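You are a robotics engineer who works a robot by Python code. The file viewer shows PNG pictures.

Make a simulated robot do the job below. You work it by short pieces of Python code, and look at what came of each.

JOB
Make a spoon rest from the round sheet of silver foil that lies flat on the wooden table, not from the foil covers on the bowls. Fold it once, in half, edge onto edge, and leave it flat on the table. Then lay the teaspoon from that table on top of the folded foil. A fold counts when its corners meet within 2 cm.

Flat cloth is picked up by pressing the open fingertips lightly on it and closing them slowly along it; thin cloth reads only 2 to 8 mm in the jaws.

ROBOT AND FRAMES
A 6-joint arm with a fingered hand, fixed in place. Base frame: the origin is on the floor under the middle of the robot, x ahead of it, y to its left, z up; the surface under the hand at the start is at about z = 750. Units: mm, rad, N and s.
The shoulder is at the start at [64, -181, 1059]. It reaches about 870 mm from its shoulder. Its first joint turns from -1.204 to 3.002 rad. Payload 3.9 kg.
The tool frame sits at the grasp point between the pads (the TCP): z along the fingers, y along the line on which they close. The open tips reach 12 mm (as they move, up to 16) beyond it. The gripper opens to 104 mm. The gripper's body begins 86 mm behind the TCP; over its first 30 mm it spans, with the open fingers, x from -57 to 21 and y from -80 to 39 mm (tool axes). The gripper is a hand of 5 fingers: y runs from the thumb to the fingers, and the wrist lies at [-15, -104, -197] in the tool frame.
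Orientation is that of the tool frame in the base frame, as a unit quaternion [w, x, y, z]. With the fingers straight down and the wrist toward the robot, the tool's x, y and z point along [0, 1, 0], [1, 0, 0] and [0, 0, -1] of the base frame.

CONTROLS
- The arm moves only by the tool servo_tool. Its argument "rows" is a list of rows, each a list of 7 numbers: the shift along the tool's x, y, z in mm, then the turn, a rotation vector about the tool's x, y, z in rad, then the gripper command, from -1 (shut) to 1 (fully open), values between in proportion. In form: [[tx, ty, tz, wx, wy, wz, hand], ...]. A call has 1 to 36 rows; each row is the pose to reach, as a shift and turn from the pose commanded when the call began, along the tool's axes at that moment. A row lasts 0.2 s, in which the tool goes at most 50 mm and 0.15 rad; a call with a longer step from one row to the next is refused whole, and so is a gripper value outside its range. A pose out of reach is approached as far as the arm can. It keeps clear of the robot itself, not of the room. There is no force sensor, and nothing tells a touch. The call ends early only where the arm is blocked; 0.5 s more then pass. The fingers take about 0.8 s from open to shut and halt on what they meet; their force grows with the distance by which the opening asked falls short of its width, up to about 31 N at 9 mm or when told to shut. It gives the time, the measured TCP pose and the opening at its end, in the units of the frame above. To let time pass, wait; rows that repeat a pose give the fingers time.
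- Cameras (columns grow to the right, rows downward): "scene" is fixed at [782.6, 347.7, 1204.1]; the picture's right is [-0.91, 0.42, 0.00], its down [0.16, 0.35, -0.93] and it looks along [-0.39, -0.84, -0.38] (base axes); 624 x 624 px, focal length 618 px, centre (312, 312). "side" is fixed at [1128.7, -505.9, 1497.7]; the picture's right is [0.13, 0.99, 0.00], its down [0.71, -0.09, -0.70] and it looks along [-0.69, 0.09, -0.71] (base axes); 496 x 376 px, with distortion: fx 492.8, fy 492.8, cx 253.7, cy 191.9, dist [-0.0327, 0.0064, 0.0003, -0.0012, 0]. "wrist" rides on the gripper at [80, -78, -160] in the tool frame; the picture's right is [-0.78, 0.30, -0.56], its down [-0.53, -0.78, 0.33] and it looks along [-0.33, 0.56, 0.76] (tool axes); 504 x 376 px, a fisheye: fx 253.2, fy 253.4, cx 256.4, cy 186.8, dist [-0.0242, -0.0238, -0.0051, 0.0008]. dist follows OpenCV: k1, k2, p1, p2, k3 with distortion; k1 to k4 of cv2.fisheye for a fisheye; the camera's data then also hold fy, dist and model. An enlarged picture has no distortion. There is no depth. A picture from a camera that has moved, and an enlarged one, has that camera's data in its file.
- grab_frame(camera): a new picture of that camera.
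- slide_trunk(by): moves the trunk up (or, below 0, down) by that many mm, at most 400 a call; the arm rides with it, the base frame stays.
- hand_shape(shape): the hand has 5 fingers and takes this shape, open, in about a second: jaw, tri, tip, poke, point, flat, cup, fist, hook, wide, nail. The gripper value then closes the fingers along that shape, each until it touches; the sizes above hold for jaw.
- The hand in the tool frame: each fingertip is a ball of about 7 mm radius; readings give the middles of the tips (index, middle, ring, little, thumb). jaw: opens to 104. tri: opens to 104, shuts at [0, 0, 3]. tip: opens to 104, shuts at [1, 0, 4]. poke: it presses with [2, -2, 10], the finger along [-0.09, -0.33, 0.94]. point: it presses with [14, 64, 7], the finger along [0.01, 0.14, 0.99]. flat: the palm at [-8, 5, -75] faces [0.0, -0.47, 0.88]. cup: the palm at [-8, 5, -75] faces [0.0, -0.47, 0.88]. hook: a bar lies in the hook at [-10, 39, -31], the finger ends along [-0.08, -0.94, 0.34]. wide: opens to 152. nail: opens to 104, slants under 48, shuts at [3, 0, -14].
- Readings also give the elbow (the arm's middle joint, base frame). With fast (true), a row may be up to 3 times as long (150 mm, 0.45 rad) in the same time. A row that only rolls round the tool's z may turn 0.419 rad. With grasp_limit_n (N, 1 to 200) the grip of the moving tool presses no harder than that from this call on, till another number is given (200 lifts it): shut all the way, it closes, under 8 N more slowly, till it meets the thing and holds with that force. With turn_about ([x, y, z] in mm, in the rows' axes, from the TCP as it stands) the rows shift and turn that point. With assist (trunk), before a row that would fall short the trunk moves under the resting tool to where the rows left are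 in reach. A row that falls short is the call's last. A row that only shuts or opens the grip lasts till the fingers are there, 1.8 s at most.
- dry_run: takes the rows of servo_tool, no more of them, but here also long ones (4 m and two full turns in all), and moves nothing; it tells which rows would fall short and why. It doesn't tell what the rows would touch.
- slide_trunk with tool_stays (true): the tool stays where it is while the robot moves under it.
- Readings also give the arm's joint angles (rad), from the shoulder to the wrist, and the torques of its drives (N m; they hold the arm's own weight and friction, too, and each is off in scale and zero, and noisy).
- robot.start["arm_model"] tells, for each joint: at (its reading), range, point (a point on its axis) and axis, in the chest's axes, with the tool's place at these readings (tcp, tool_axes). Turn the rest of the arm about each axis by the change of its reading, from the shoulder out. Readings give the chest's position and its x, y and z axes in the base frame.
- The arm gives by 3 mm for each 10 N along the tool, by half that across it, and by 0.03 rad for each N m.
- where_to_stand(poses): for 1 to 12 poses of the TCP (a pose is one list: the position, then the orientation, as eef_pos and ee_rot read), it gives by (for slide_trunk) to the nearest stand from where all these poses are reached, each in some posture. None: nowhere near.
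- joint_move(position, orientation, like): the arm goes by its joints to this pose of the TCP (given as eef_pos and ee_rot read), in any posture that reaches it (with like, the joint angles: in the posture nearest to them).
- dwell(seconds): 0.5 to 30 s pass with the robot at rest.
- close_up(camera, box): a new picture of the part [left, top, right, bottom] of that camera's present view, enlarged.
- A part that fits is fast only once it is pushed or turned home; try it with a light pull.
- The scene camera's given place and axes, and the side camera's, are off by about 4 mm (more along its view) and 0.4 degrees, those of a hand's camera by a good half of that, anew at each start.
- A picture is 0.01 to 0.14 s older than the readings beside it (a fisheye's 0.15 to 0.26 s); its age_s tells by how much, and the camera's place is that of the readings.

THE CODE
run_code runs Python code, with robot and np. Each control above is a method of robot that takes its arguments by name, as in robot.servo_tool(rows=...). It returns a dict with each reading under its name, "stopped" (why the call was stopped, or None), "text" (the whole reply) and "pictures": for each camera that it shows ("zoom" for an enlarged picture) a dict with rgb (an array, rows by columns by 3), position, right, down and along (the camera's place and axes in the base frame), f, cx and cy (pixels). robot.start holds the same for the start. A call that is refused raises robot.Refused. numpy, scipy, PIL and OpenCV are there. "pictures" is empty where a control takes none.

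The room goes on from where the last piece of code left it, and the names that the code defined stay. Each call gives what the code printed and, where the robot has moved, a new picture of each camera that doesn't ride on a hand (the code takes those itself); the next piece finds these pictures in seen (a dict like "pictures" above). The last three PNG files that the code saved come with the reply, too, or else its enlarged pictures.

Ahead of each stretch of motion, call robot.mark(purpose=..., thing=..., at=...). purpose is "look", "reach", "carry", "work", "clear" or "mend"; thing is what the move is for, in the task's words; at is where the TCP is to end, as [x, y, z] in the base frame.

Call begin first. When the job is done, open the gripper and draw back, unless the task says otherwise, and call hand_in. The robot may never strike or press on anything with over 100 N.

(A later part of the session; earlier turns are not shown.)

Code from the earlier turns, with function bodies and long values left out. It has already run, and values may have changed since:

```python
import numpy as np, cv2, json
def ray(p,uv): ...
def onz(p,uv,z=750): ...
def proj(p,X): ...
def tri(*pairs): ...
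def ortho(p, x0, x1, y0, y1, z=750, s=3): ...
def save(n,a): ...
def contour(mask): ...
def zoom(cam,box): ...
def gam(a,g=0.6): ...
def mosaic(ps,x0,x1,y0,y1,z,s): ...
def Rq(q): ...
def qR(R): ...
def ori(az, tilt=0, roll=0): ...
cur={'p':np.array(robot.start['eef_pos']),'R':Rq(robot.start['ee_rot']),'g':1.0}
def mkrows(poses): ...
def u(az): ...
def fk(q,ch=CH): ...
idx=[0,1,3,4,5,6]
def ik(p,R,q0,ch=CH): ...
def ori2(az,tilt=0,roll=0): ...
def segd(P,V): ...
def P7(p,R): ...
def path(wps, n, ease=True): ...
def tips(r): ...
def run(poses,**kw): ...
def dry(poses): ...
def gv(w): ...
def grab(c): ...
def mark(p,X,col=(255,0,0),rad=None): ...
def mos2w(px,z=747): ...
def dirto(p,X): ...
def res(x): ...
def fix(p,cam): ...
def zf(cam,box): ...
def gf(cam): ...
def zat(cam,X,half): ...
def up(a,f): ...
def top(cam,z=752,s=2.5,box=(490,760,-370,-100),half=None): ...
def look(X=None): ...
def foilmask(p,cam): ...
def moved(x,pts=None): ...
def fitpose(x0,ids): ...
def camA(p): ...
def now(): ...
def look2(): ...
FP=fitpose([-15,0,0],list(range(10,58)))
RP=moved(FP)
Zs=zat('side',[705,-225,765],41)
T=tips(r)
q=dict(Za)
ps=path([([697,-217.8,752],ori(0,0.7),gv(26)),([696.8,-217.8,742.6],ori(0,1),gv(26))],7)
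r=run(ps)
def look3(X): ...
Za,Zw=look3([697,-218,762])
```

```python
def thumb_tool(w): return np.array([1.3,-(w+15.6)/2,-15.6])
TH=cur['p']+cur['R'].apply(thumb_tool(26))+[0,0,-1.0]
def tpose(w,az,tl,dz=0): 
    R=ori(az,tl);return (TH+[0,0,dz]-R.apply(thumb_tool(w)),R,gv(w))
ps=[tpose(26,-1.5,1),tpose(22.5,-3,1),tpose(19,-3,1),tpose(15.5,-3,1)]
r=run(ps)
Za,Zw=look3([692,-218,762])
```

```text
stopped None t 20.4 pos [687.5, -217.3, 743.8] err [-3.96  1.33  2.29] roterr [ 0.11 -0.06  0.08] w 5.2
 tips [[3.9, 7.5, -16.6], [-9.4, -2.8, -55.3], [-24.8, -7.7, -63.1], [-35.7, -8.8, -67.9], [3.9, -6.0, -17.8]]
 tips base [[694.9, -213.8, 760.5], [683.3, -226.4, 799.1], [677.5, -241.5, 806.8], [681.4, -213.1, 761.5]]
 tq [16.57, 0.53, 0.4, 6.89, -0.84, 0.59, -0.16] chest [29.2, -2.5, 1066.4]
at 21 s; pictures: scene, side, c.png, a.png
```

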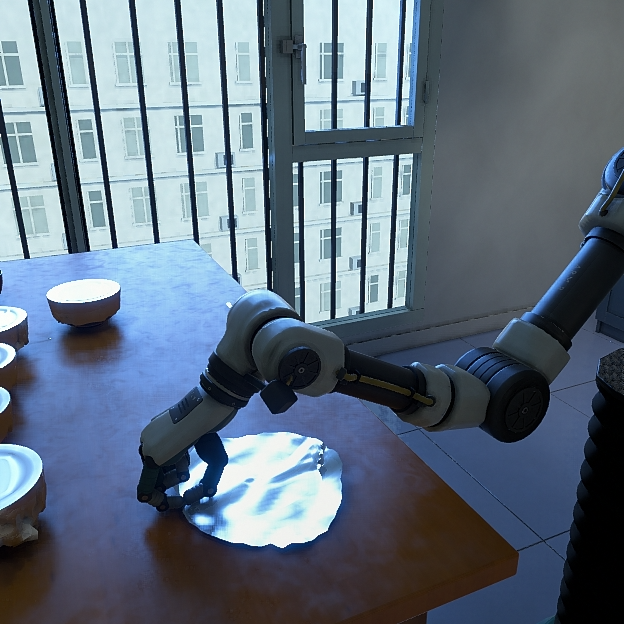

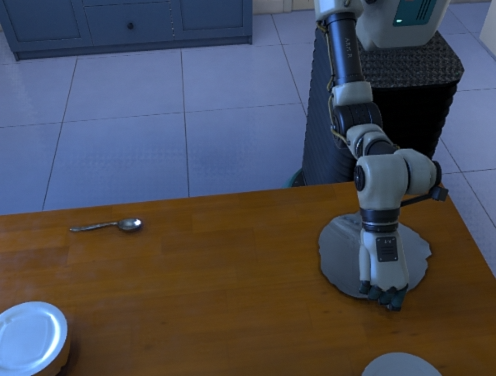

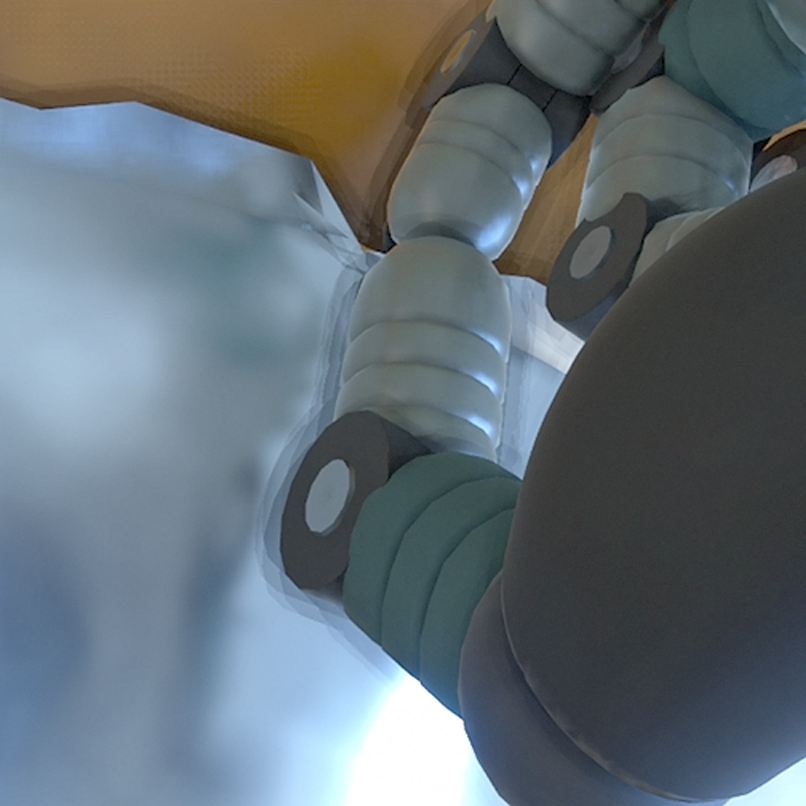

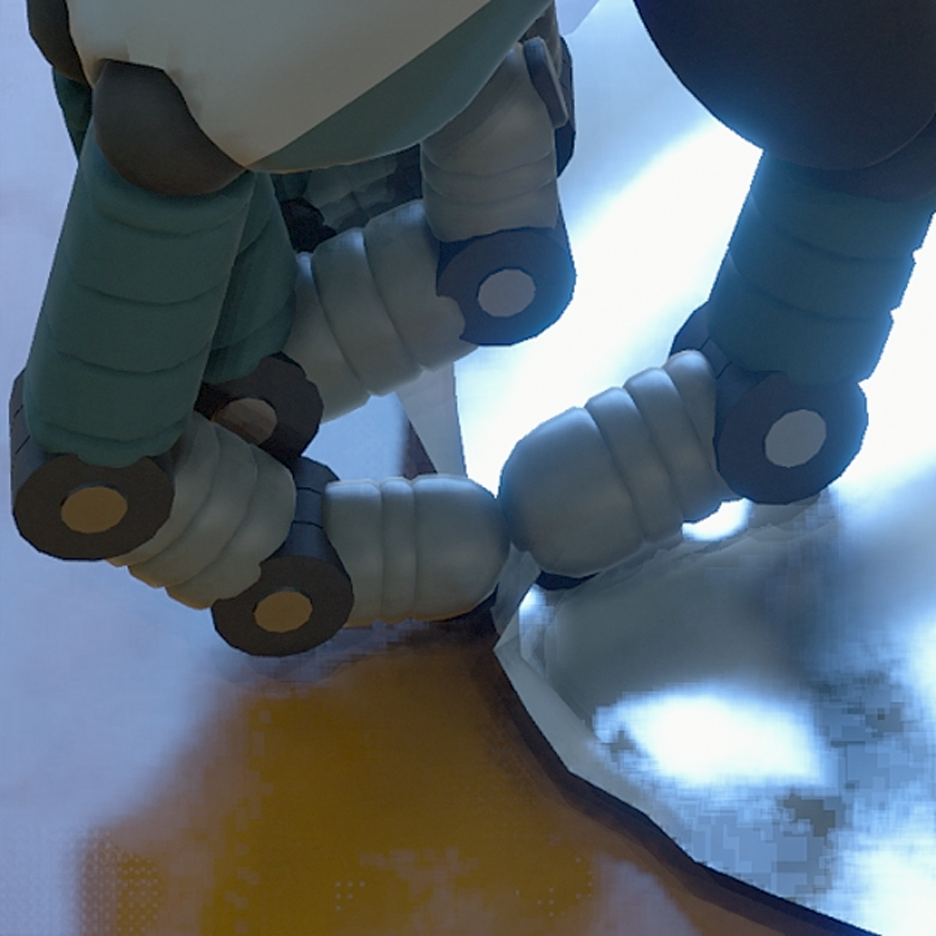

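```python
FP=fitpose([-30,20,-15],list(range(14,54)))
RP=moved(FP);print(RP[[0,1,2,3,4,5,6,19,35,51]])
save('b.png',np.hstack([top('scene',box=(470,740,-350,-80)),top('side',box=(470,740,-350,-80))]))
Za=zat('scene',[688,-214,758],18);save('a.png',up(gam(Za['rgb']),1.5))
Zb=zat('scene',[600,-215,758],105);save('c.png',up(Zb['rgb'],1.6))
```

```text
[-22.89  25.94 -13.68] 2.7715672365089663
[[ 695.85 -267.15  753.18]
 [ 696.49 -255.53  753.54]
 [ 700.34 -245.64  754.23]
 [ 699.89 -234.83  753.87]
 [ 700.67 -224.5   753.52]
 [ 701.07 -214.37  753.16]
 [ 700.24 -204.83  752.8 ]
 [ 623.42 -116.62  751.8 ]
 [ 503.68 -185.88  752.26]
 [ 575.75 -307.33  753.85]]
at 21 s; pictures: b.png, a.png, c.png
```

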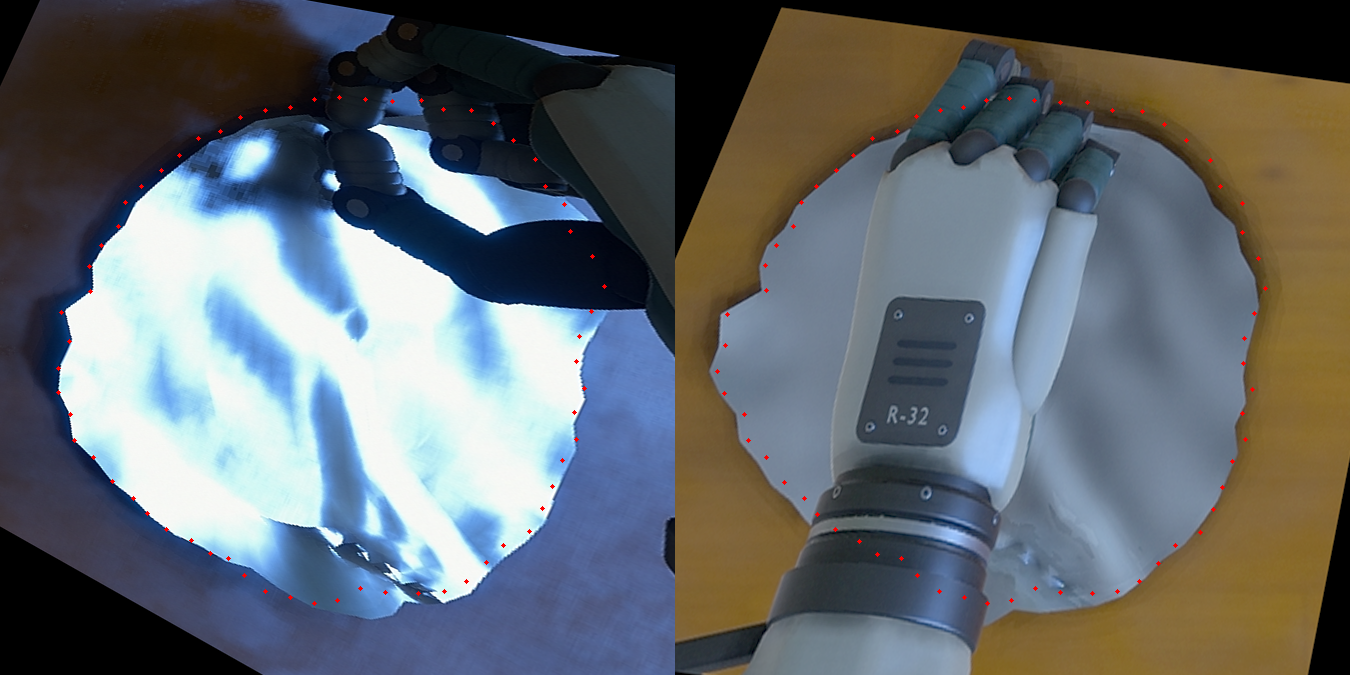

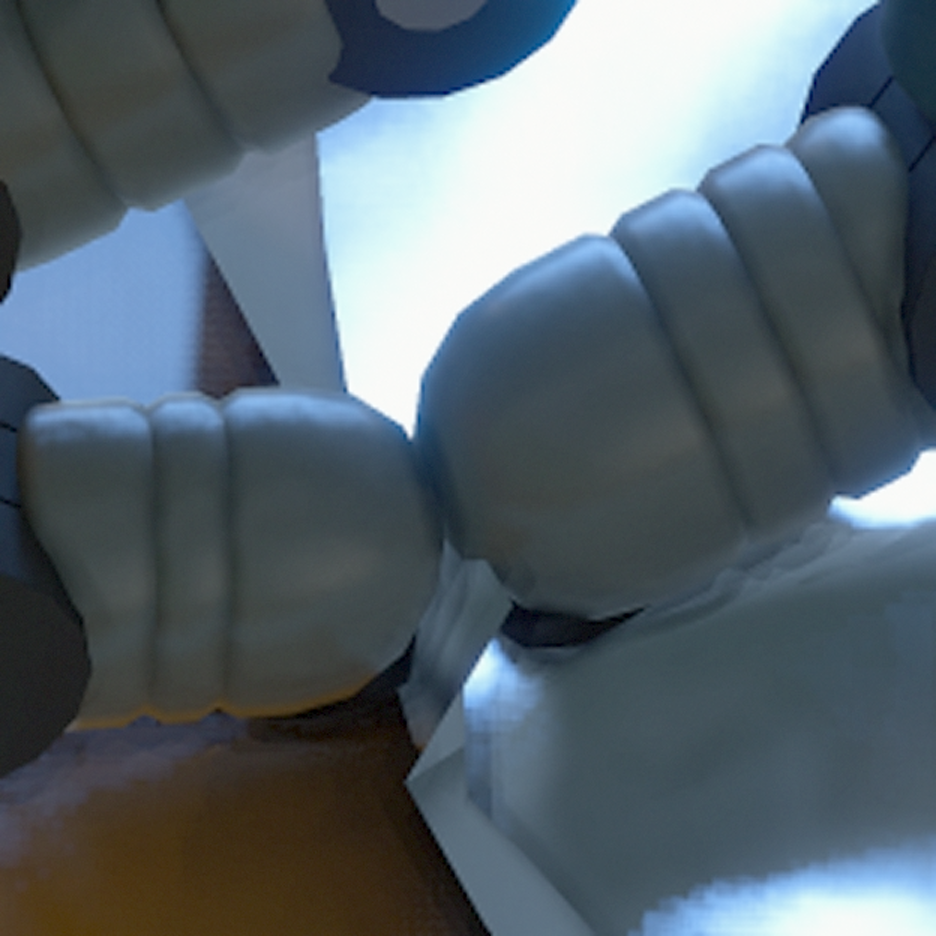

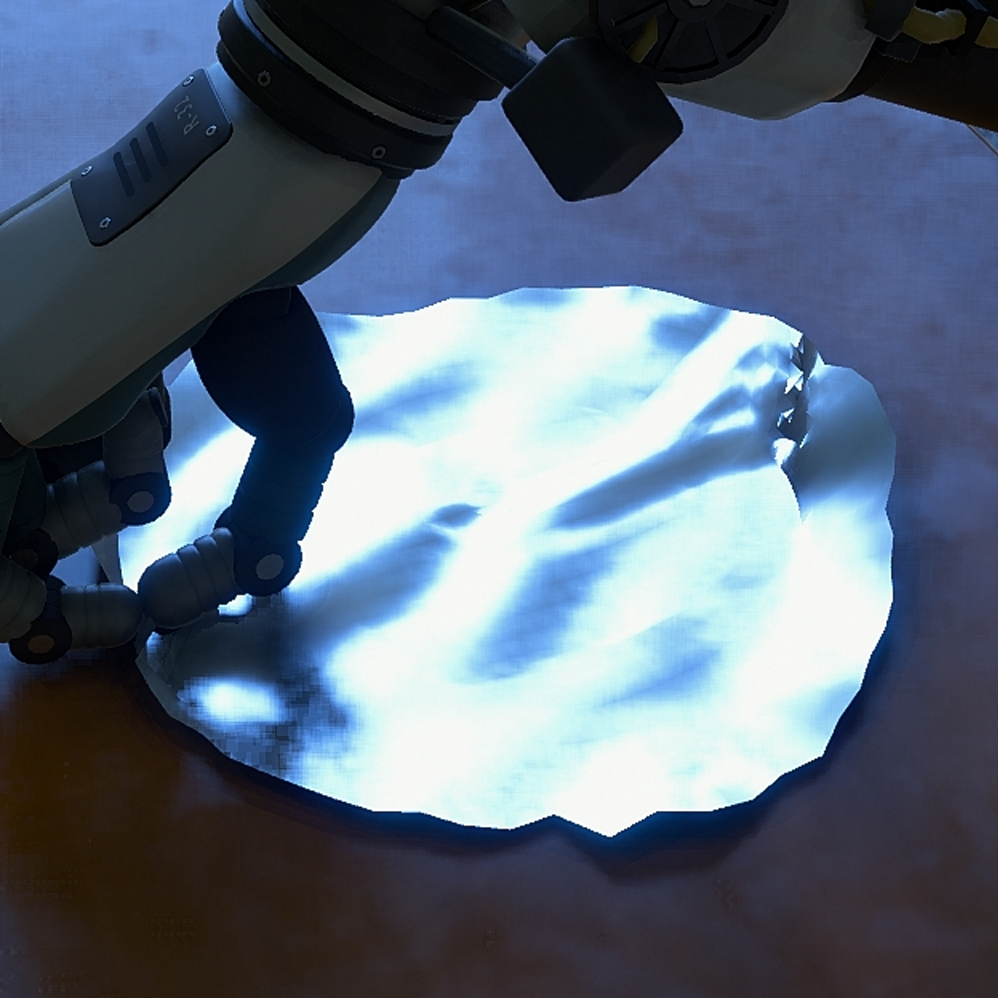

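```python
import time
A1=zat('scene',[600,-215,758],105);time.sleep(0.6);A2=zat('scene',[600,-215,758],105)
print(np.abs(A1['rgb'].astype(int)-A2['rgb']).mean(),(np.abs(A1['rgb'].astype(int)-A2['rgb']).max(2)>50).sum(),(np.abs(Zb['rgb'].astype(int)-A2['rgb']).max(2)>50).sum())
save('a.png',up(gf('wrist')['rgb'],2))
Zn=zat('scene',[515,-235,758],45);save('b.png',up(Zn['rgb'],1.5))
Zs=zat('side',[590,-215,758],75);save('c.png',up(gam(Zs['rgb']),2.2))
```

```text
0.7953571868836292 0 0
at 21 s; pictures: a.png, b.png, c.png
```

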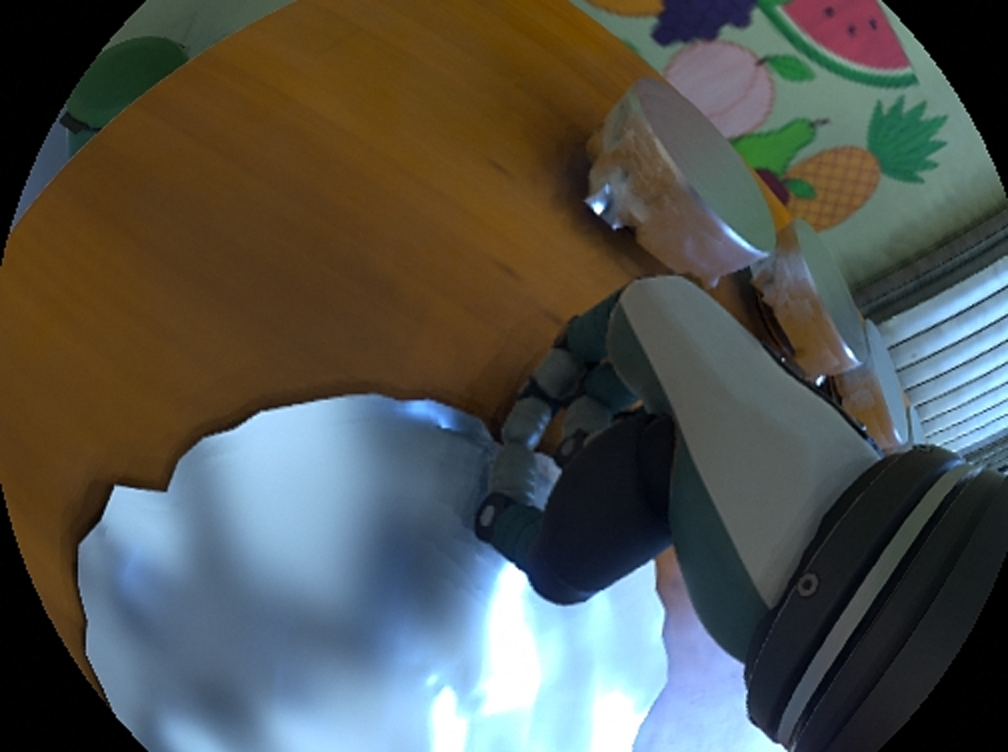

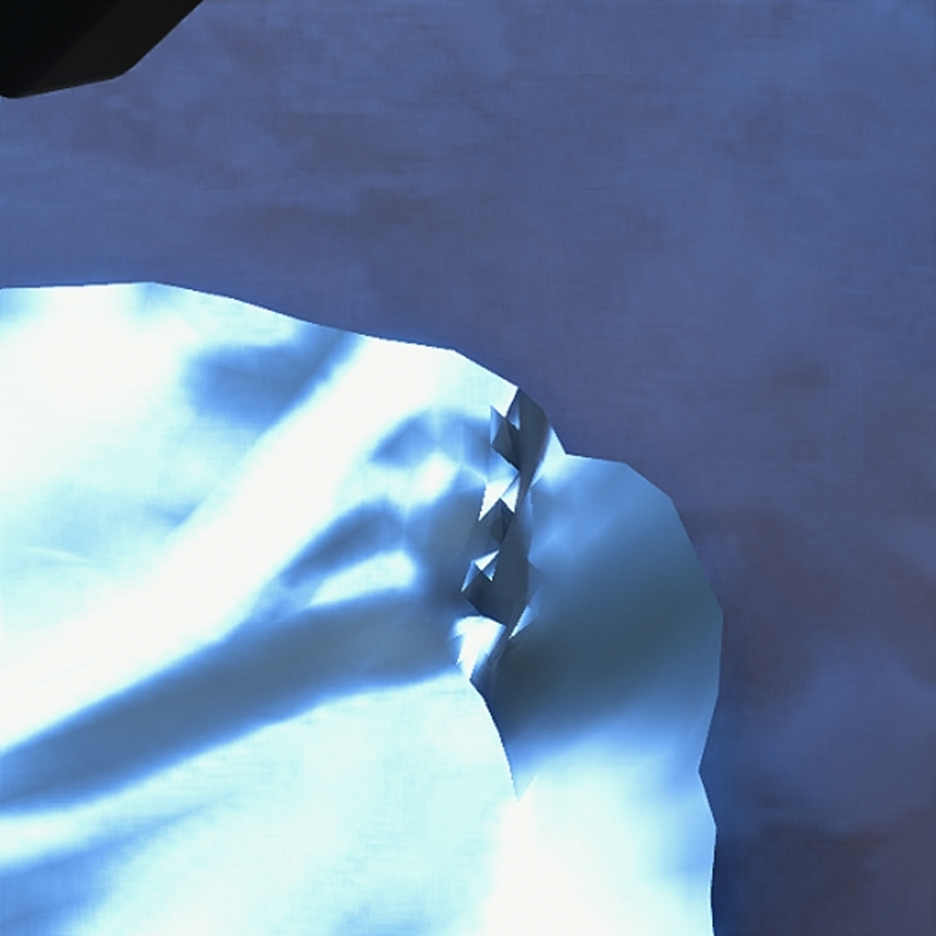

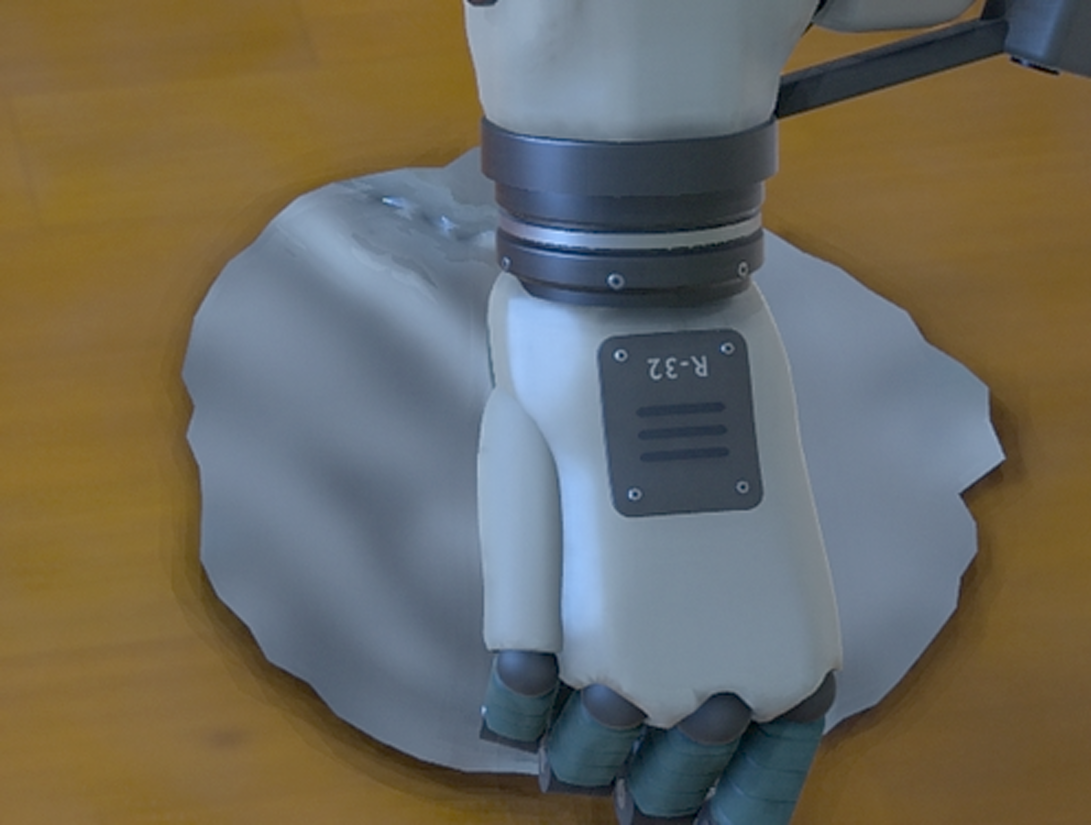

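```python
robot.mark(purpose='work',thing='fold the round foil sheet in half',at=[505,-200,755])
p0=cur['p'].copy()
ps=[(p0,cur['R'],-1.0)]
sv=dict(cur);cur['g']=-1.0
ps+=path([(p0+[-2,0.5,12],ori(-3,1),-1),(p0+[-7,1.5,28],ori(-3,2),-1)],7)
r=run(ps,grasp_limit_n=8)
Za,Zw=look3(np.array(r['eef_pos'])+[0,0,10])
Zb=zat('scene',[600,-215,775],115);save('b.png',up(Zb['rgb'],1.6))
```

```text
stopped None t 22.7 pos [682.5, -217.8, 770.6] err [-1.96 -0.67  1.09] roterr [0.31 0.29 0.08] w 0.1
 tips [[3.4, 5.9, -14.3], [-9.9, -2.3, -58.0], [-25.2, -4.0, -65.8], [-37.1, -6.6, -69.5], [2.8, -6.1, -16.0]]
 tips base [[688.1, -214.8, 785.1], [677.9, -227.8, 828.5], [675.2, -243.0, 836.1], [676.1, -214.7, 786.4]]
 tq [16.22, 1.06, 0.14, 7.22, -0.76, 0.63, -0.2] chest [29.2, -2.5, 1066.4]
at 23 s; pictures: scene, side, c.png, a.png, b.png
```

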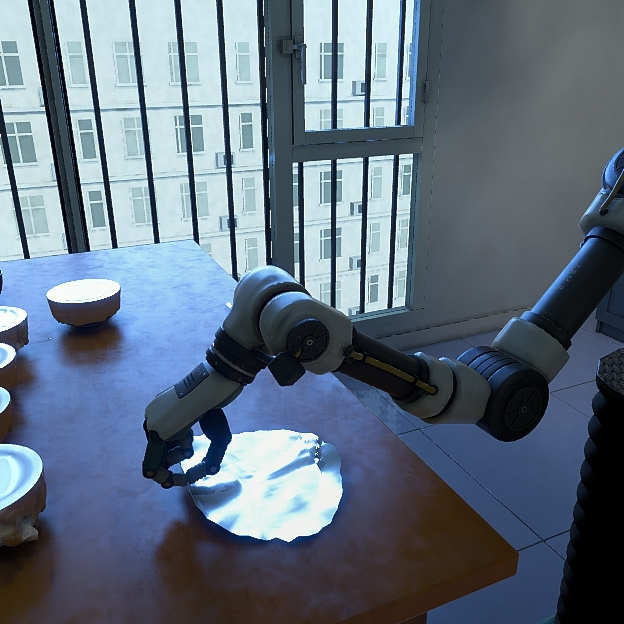

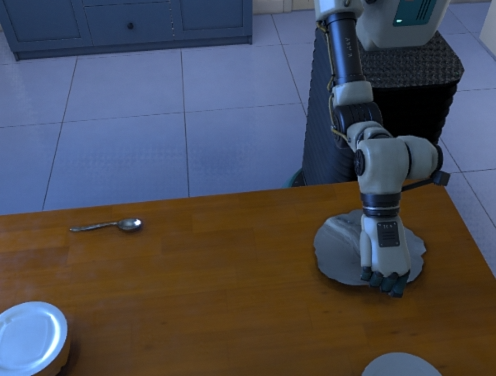

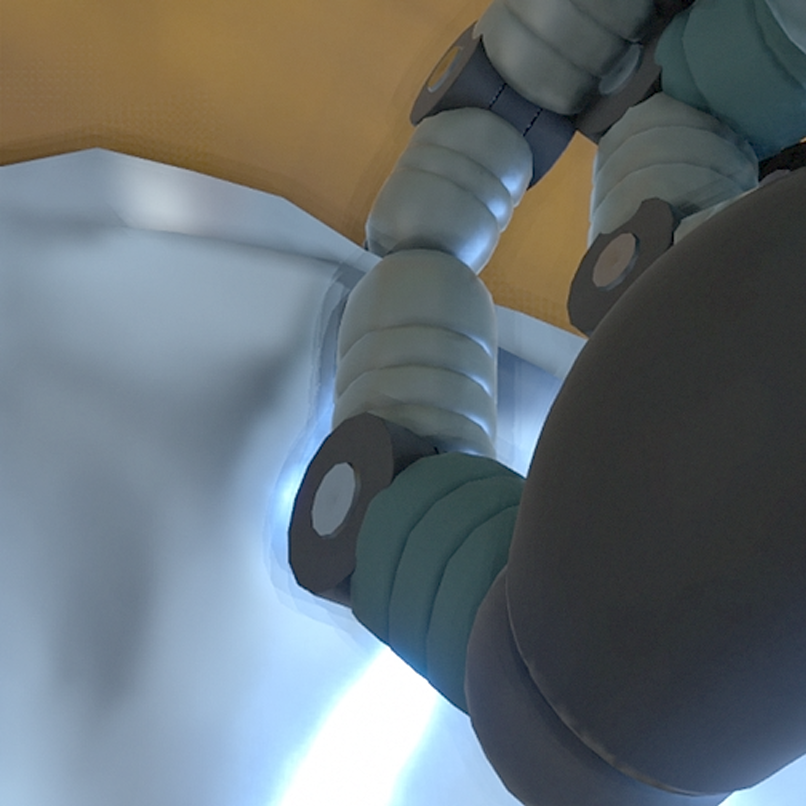

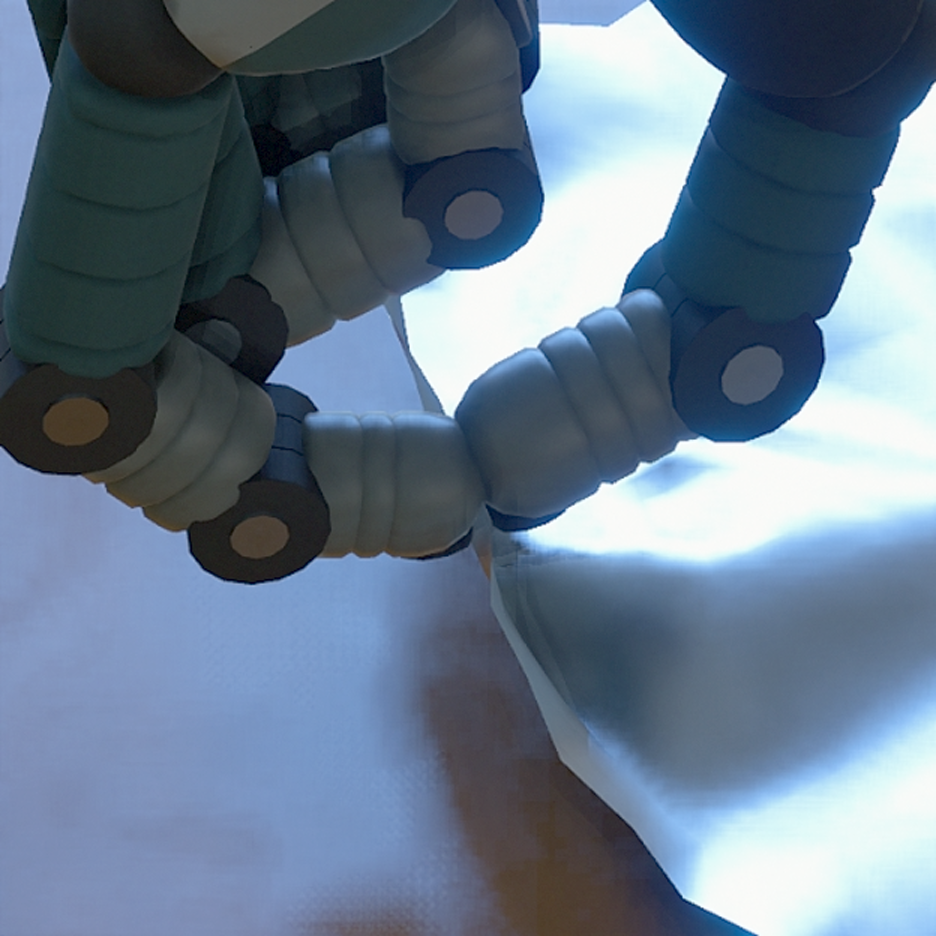

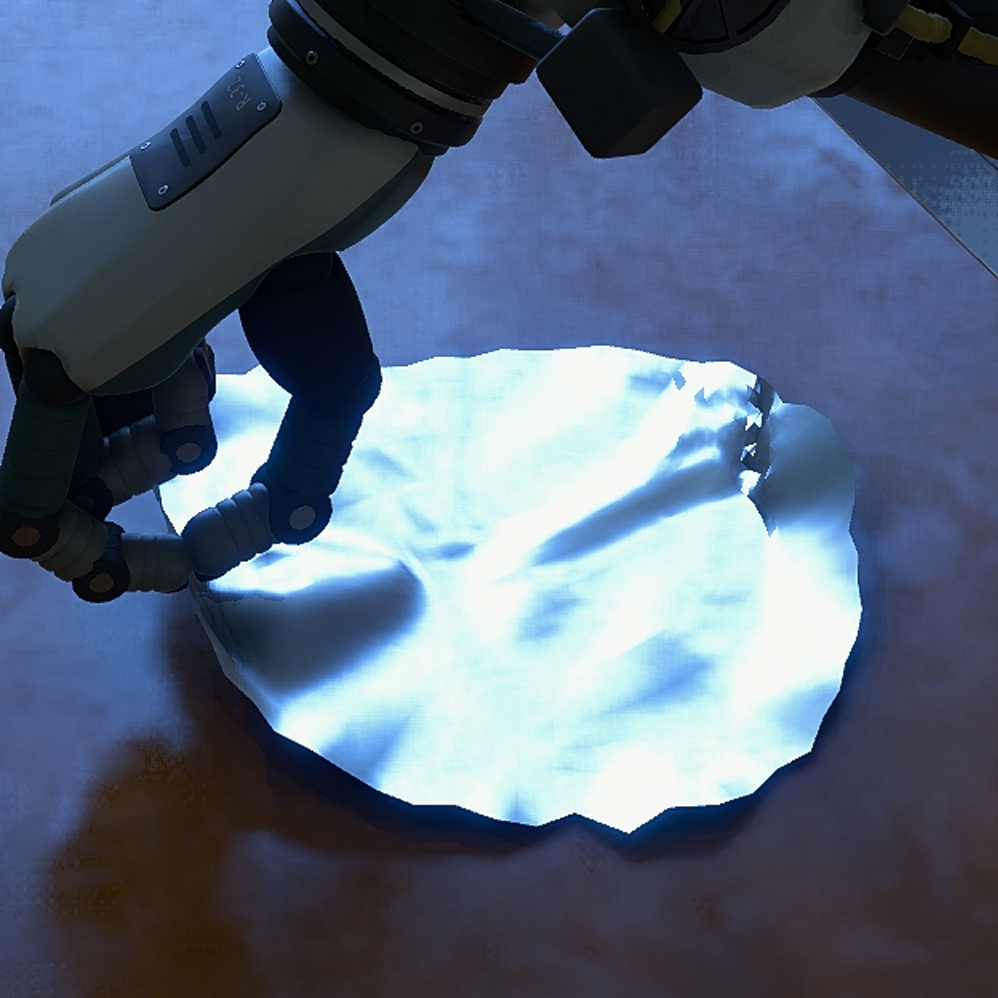

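```python
Zb=zat('scene',[570,-215,755],90);Zs=zat('side',[580,-215,758],68)
save('a.png',up(Zb['rgb'],1.6));save('b.png',up(gam(Zs['rgb']),2.2))
FP=fitpose([-25,20,-13],list(range(20,50)))
RP=moved(FP);print(RP[[5,19,20,33,35,37,39,51]])
save('c.png',np.hstack([top('scene',box=(470,740,-350,-80)),top('side',box=(470,740,-350,-80))]))
```

```text
[-25.93  19.57 -11.07] 2.25547992172115
[[ 698.05 -216.18  753.16]
 [ 616.02 -122.06  751.8 ]
 [ 607.93 -107.92  754.48]
 [ 512.15 -181.15  752.66]
 [ 499.56 -196.71  752.26]
 [ 495.66 -216.36  752.55]
 [ 502.31 -234.77  752.09]
 [ 577.09 -314.75  753.85]]
at 23 s; pictures: a.png, b.png, c.png
```

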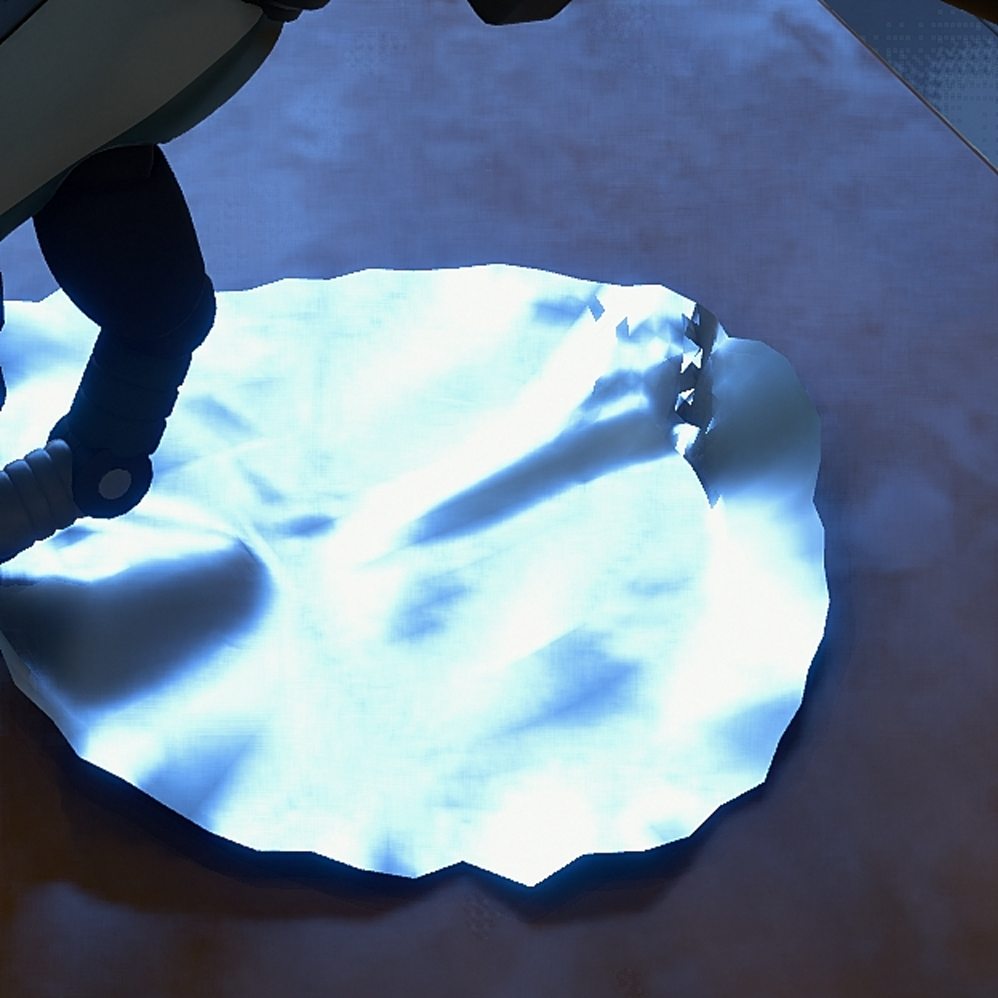

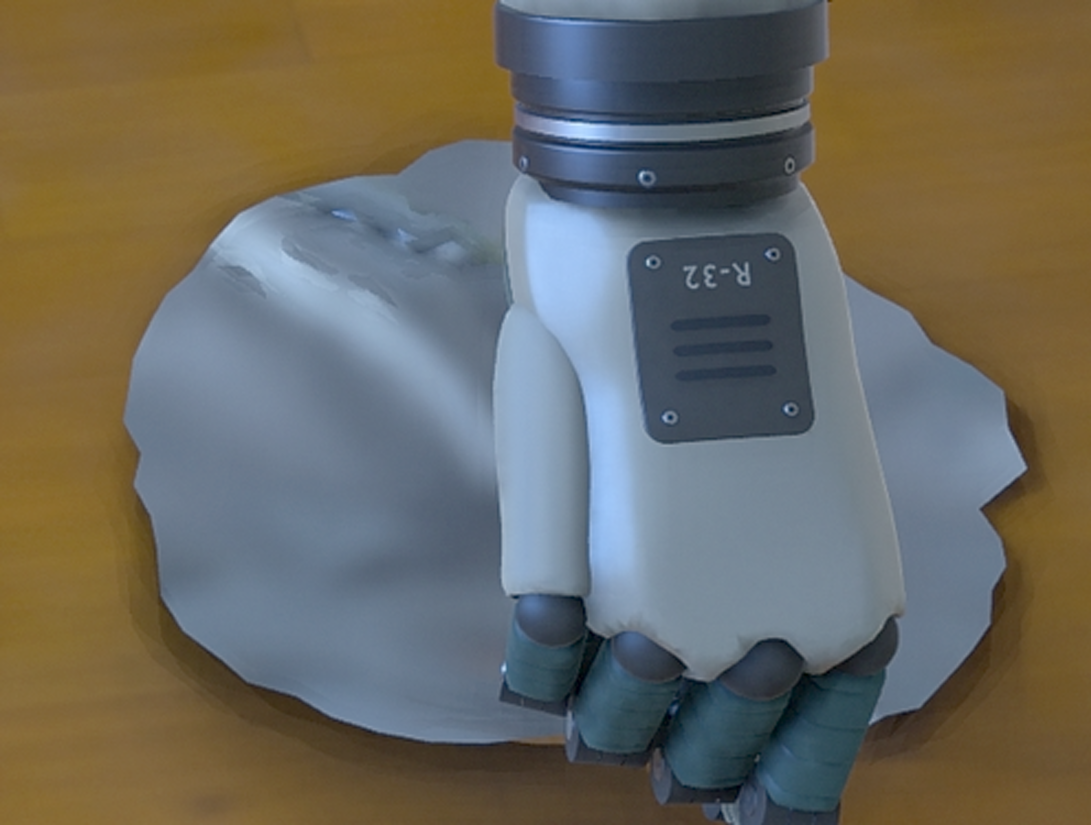

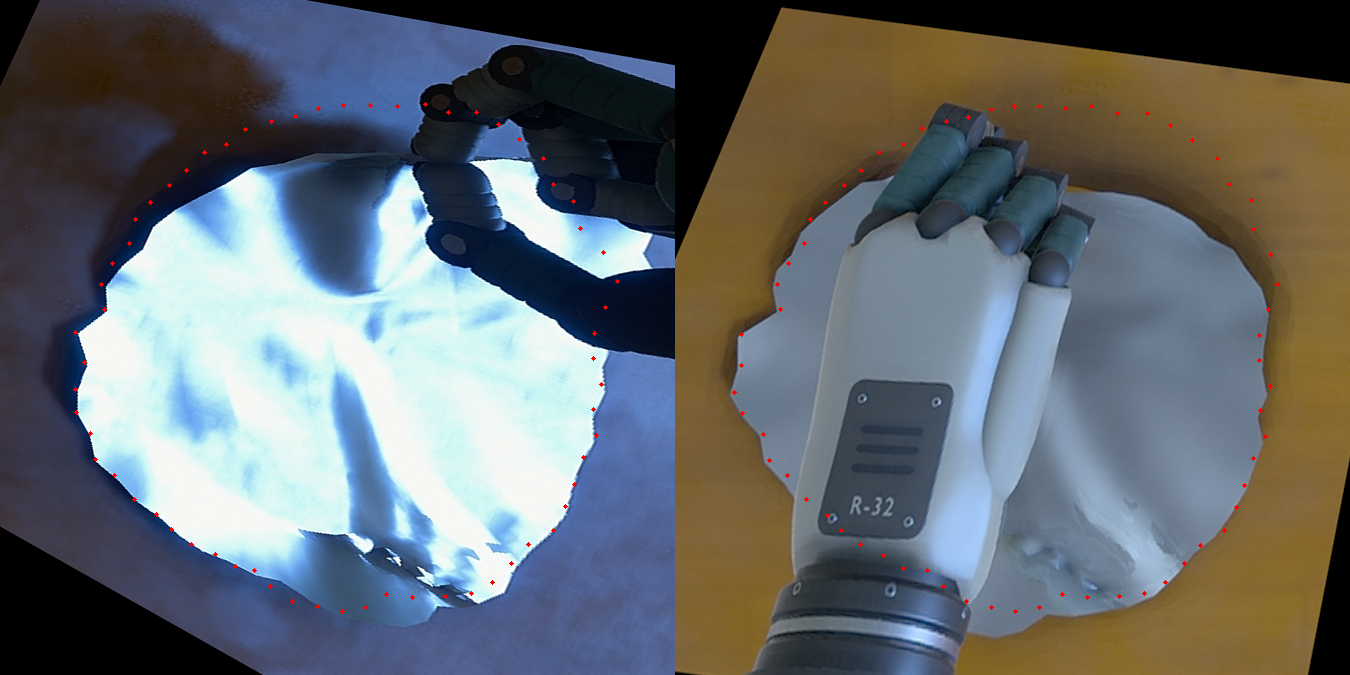

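```python
pts={19:((463,861),(981,508)),20:((533,886),(1027,468)),22:((640,853),(1003,391)),25:((764,782),(911,313)),39:((728,336),(400,175)),37:((783,353),(464,140)),38:((757,340),(431,150)),42:((661,284),(277,195)),46:((502,264),(132,358)),50:((367,269),(134,485)),51:((333,279),(139,453))}
for k,(a,b) in pts.items():
    X,e=tri((Zb,np.array(a)/1.6),(Zs,np.array(b)/2.2));print(k,X,np.round(e,1),RP[k])
print('33..35',onz(Zb,np.array([(814,500),(821,420),(806,385)])/1.6,756))
PT=np.array([3,0,-15.]) # pinch point in the tool frame
def pp(P,az,tl,roll,g=-1):
    R=ori(az,tl,roll);return (np.array(P,float)-R.apply(PT),R,g)
for y1,az,tl,ro in ((-185,-8,15,15),(-185,-8,15,25),(-185,0,15,20),(-185,5,15,15),(-200,-3,15,15),(-200,-3,15,20),(-215,-3,15,15),(-185,-8,0,25),(-185,-8,0,15)):
    ps=[pp([660,-212,820],-3,3,ro*0.3),pp([600,(y1-215)/2,840],(az-3)/2,tl*0.6,ro*0.7),pp([545,y1-8,815],az,tl*0.9,ro*0.9),pp([505,y1,770],az,tl,ro),pp([480,y1,800],az,tl,ro)]
    print(y1,az,tl,ro,end=' ');dry(ps)
```

```text
19 [ 616.37 -120.77  753.33] [0.2 0.2] [ 616.02 -122.06  751.8 ]
20 [ 608.1  -106.9   755.72] [0.2 0.2] [ 607.93 -107.92  754.48]
22 [ 587.12 -104.94  757.52] [0.3 0.3] [ 586.11 -105.93  756.23]
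25 [ 556.83 -115.95  753.44] [0.4 0.4] [ 556.21 -117.81  752.4 ]
39 [ 508.14 -233.67  767.74] [0.3 0.3] [ 502.31 -234.77  752.09]
37 [ 502.94 -216.5   772.43] [0.3 0.3] [ 495.66 -216.36  752.55]
38 [ 504.73 -225.21  771.34] [0.1 0.1] [ 497.27 -225.81  752.32]
42 [ 509.51 -264.72  764.48] [1. 1.] [ 502.8  -267.98  752.45]
46 [ 536.16 -307.11  747.81] [4.1 4.1] [ 528.31 -300.16  752.92]
50 [ 570.37 -315.18  748.17] [7.6 7.6] [ 566.45 -316.61  753.39]
51 [ 573.96 -313.5   753.52] [0.4 0.4] [ 577.09 -314.75  753.85]
33..35 [[ 509.95 -186.86  756.  ]
 [ 495.61 -211.73  756.  ]
 [ 492.68 -224.9   756.  ]]
-185 -8 15 15 would fall short: row 4, 5 (row 4: the arm would meet the robot's body; short by 63.0 mm and 0.035 rad; the last pose is in reach with the trunk moved by -50.0 mm; with assist the robot looks for a place from which the rows are in reach)
-185 -8 15 25 would fall short: row 3, 4 (row 3: the arm would meet the robot's body; short by 9.0 mm and 0.017 rad; another posture of the arm reaches the last pose; with assist the robot looks for a place from which the rows are in reach)
-185 0 15 20 every row is in reach
-185 5 15 15 every row is in reach
-200 -3 15 15 would fall short: row 4 (row 4: the arm would meet the robot's body; short by 61.0 mm and 0.035 rad; another posture of the arm reaches the last pose; with assist the robot looks for a place from which the rows are in reach)
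-200 -3 15 20 every row is in reach
-215 -3 15 15 every row is in reach
-185 -8 0 25 every row is in reach
-185 -8 0 15 would fall short: row 4, 5 (row 4: the arm would meet the robot's body; short by 17.0 mm and 0.0 rad; the last pose is in reach with the trunk moved by -50.0 mm; with assist the robot looks for a place from which the rows are in reach)
at 23 s; pictures: scene, side
```

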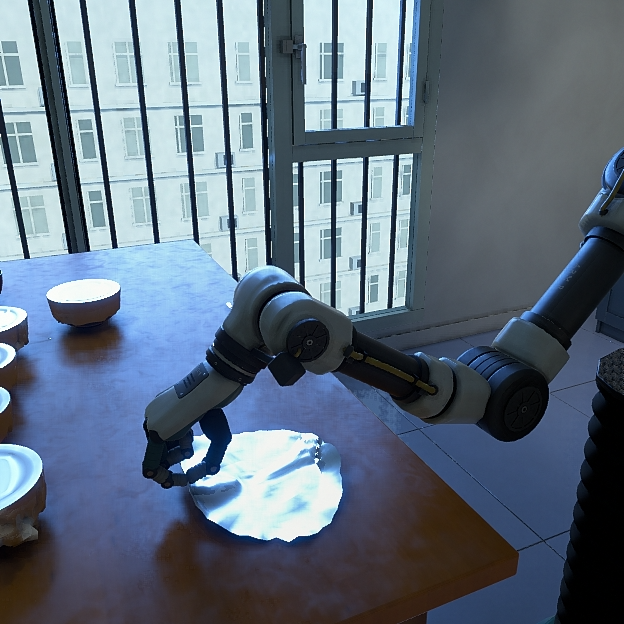

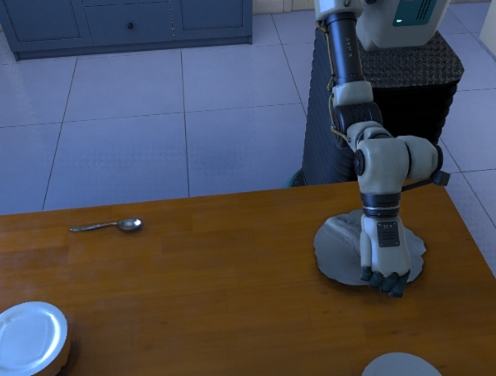

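```python
for az,tl,ro in ((-10,15,0),(-10,15,8),(-3,15,0),(-3,15,10),(-10,5,5),(-3,5,10)):
    ps=[pp([682,-215,786],-3,2,0),pp([600,-197,840],(az-3)/2,tl*0.6,ro*0.7),pp([545,-188,815],az,tl*0.9,ro*0.9),pp([505,-180,770],az,tl,ro),pp([485,-180,800],az,tl,ro)]
    print(az,tl,ro,robot.where_to_stand(poses=[P7(p,R) for p,R,g in ps])['text'],end=' | ');dry(ps)
q=np.array(r['joint angles'])
for az,tl,ro in ((-10,15,0),(0,15,20),(-8,0,25),(5,15,15),(-3,15,20)):
    p,R,_=pp([505,-180,770],az,tl,ro);qq,e=ik(p,R,q);print(qq[idx],fk(qq)[2][3],fk(qq)[2][5])
```

```text
-10 15 0 by: None | would fall short: row 3, 4, 5 (row 3: the arm would meet the robot's body; short by 26.0 mm and 0.035 rad; no clear posture reaches the last pose from here; it does with the tool turned by [0.419, 0.297, 0.105] rad about the base axes; with assist the robot looks for a place from which the rows are in reach)
-10 15 8 by: None | would fall short: row 3, 4, 5 (row 3: the arm would meet the robot's body; short by 4.0 mm and 0.0 rad; the last pose is in reach with the trunk moved by -100.0 mm; with assist the robot looks for a place from which the rows are in reach)
-3 15 0 by: None | would fall short: row 3, 4, 5 (row 3: the arm would meet the robot's body; short by 9.0 mm and 0.017 rad; the last pose is in reach with the trunk moved by -50.0 mm; with assist the robot looks for a place from which the rows are in reach)
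-3 15 10 by: -100.0 | would fall short: row 4, 5 (row 4: the arm would meet the robot's body; short by 57.0 mm and 0.035 rad; the last pose is in reach with the trunk moved by -50.0 mm; with assist the robot looks for a place from which the rows are in reach)
-10 5 5 by: None | would fall short: row 4, 5 (row 4: the arm would meet the robot's body; short by 48.0 mm and 0.0 rad; the last pose is in reach with the trunk moved by -50.0 mm; with assist the robot looks for a place from which the rows are in reach)
-3 5 10 by: -100.0 | would fall short: row 4, 5 (row 4: the arm would meet the robot's body; short by 24.0 mm and 0.0 rad; the last pose is in reach with the trunk moved by -50.0 mm; with assist the robot looks for a place from which the rows are in reach)
[ 0.3  -0.4   2.2  -0.42 -1.33 -0.1 ] [121.87 -51.84 758.54] [ 356.04 -172.05  918.95]
[ 0.23  0.12  2.28  0.36 -1.35  0.23] [ 102.51 -220.48  731.24] [ 361.37 -259.3   902.37]
[ 0.36  0.1   2.23  0.34 -1.63  0.46] [ 143.71 -214.27  738.06] [ 388.55 -257.95  927.49]
[ 0.26  0.1   2.28  0.35 -1.4   0.13] [ 111.26 -215.45  731.83] [ 365.93 -257.02  908.44]
[ 0.23  0.07  2.29  0.28 -1.36  0.24] [ 101.87 -203.02  729.56] [ 357.42 -251.67  902.36]
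at 23 s; pictures: scene, side
```

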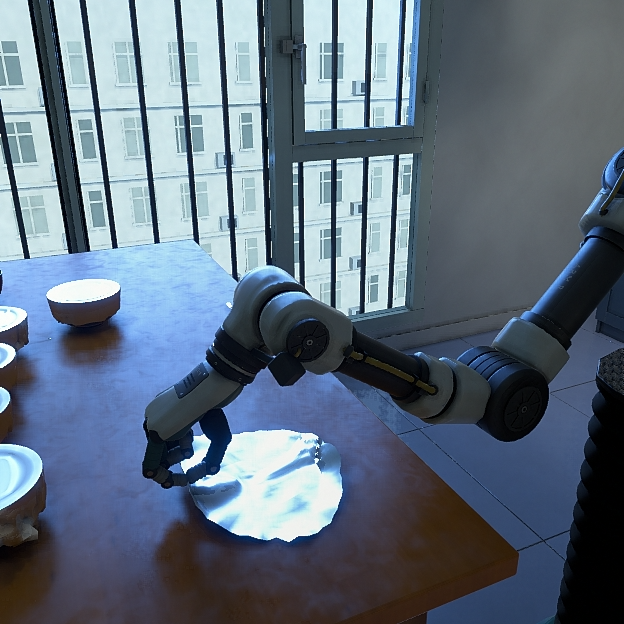

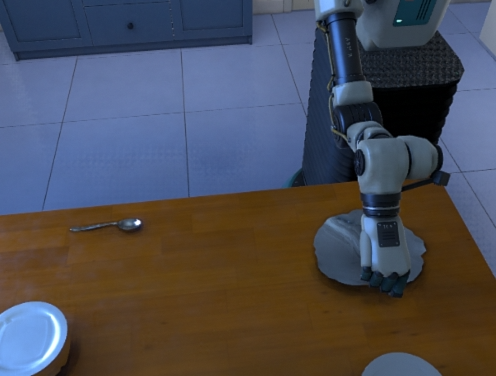

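```python
OFF=np.array([-1.9,-0.2,1.8]) # measured minus commanded, in free air
def ppc(P,az,tl,roll,g=-1): return pp(np.array(P,float)-OFF,az,tl,roll,g)
ps=path([ppc([660,-210,811],-3,5,2),ppc([630,-204,830],-3,8,5),ppc([605,-199,837],-3,10,7)],10)
if dry(ps):
    r=run(ps)
def lookf(X=(590,-215,790)):
    Zb=zat('scene',X,120);Zs=zat('side',X,75)
    save('a.png',up(Zb['rgb'],1.6));save('b.png',up(gam(Zs['rgb']),2.2));save('c.png',up(gam(gf('wrist')['rgb'],0.8),2));return Zb,Zs
Zb,Zs=lookf()
```

```text
every row is in reach
stopped None t 25.0 pos [607.2, -199.8, 820.2] err [-2.28  0.29  0.02] roterr [0.26 0.09 0.08] w 0.1
 tips [[3.4, 5.9, -14.3], [-9.9, -2.3, -58.0], [-25.2, -4.0, -65.8], [-37.1, -6.6, -69.5], [2.8, -6.1, -16.0]]
 tips base [[610.6, -198.4, 835.6], [594.5, -216.1, 875.3], [591.0, -232.1, 880.8], [598.5, -198.5, 835.2]]
 tq [12.65, 0.99, 0.56, 6.07, -0.48, 0.74, -0.13] chest [27.8, -1.9, 1066.0]
at 25 s; pictures: scene, side, a.png, b.png, c.png
```

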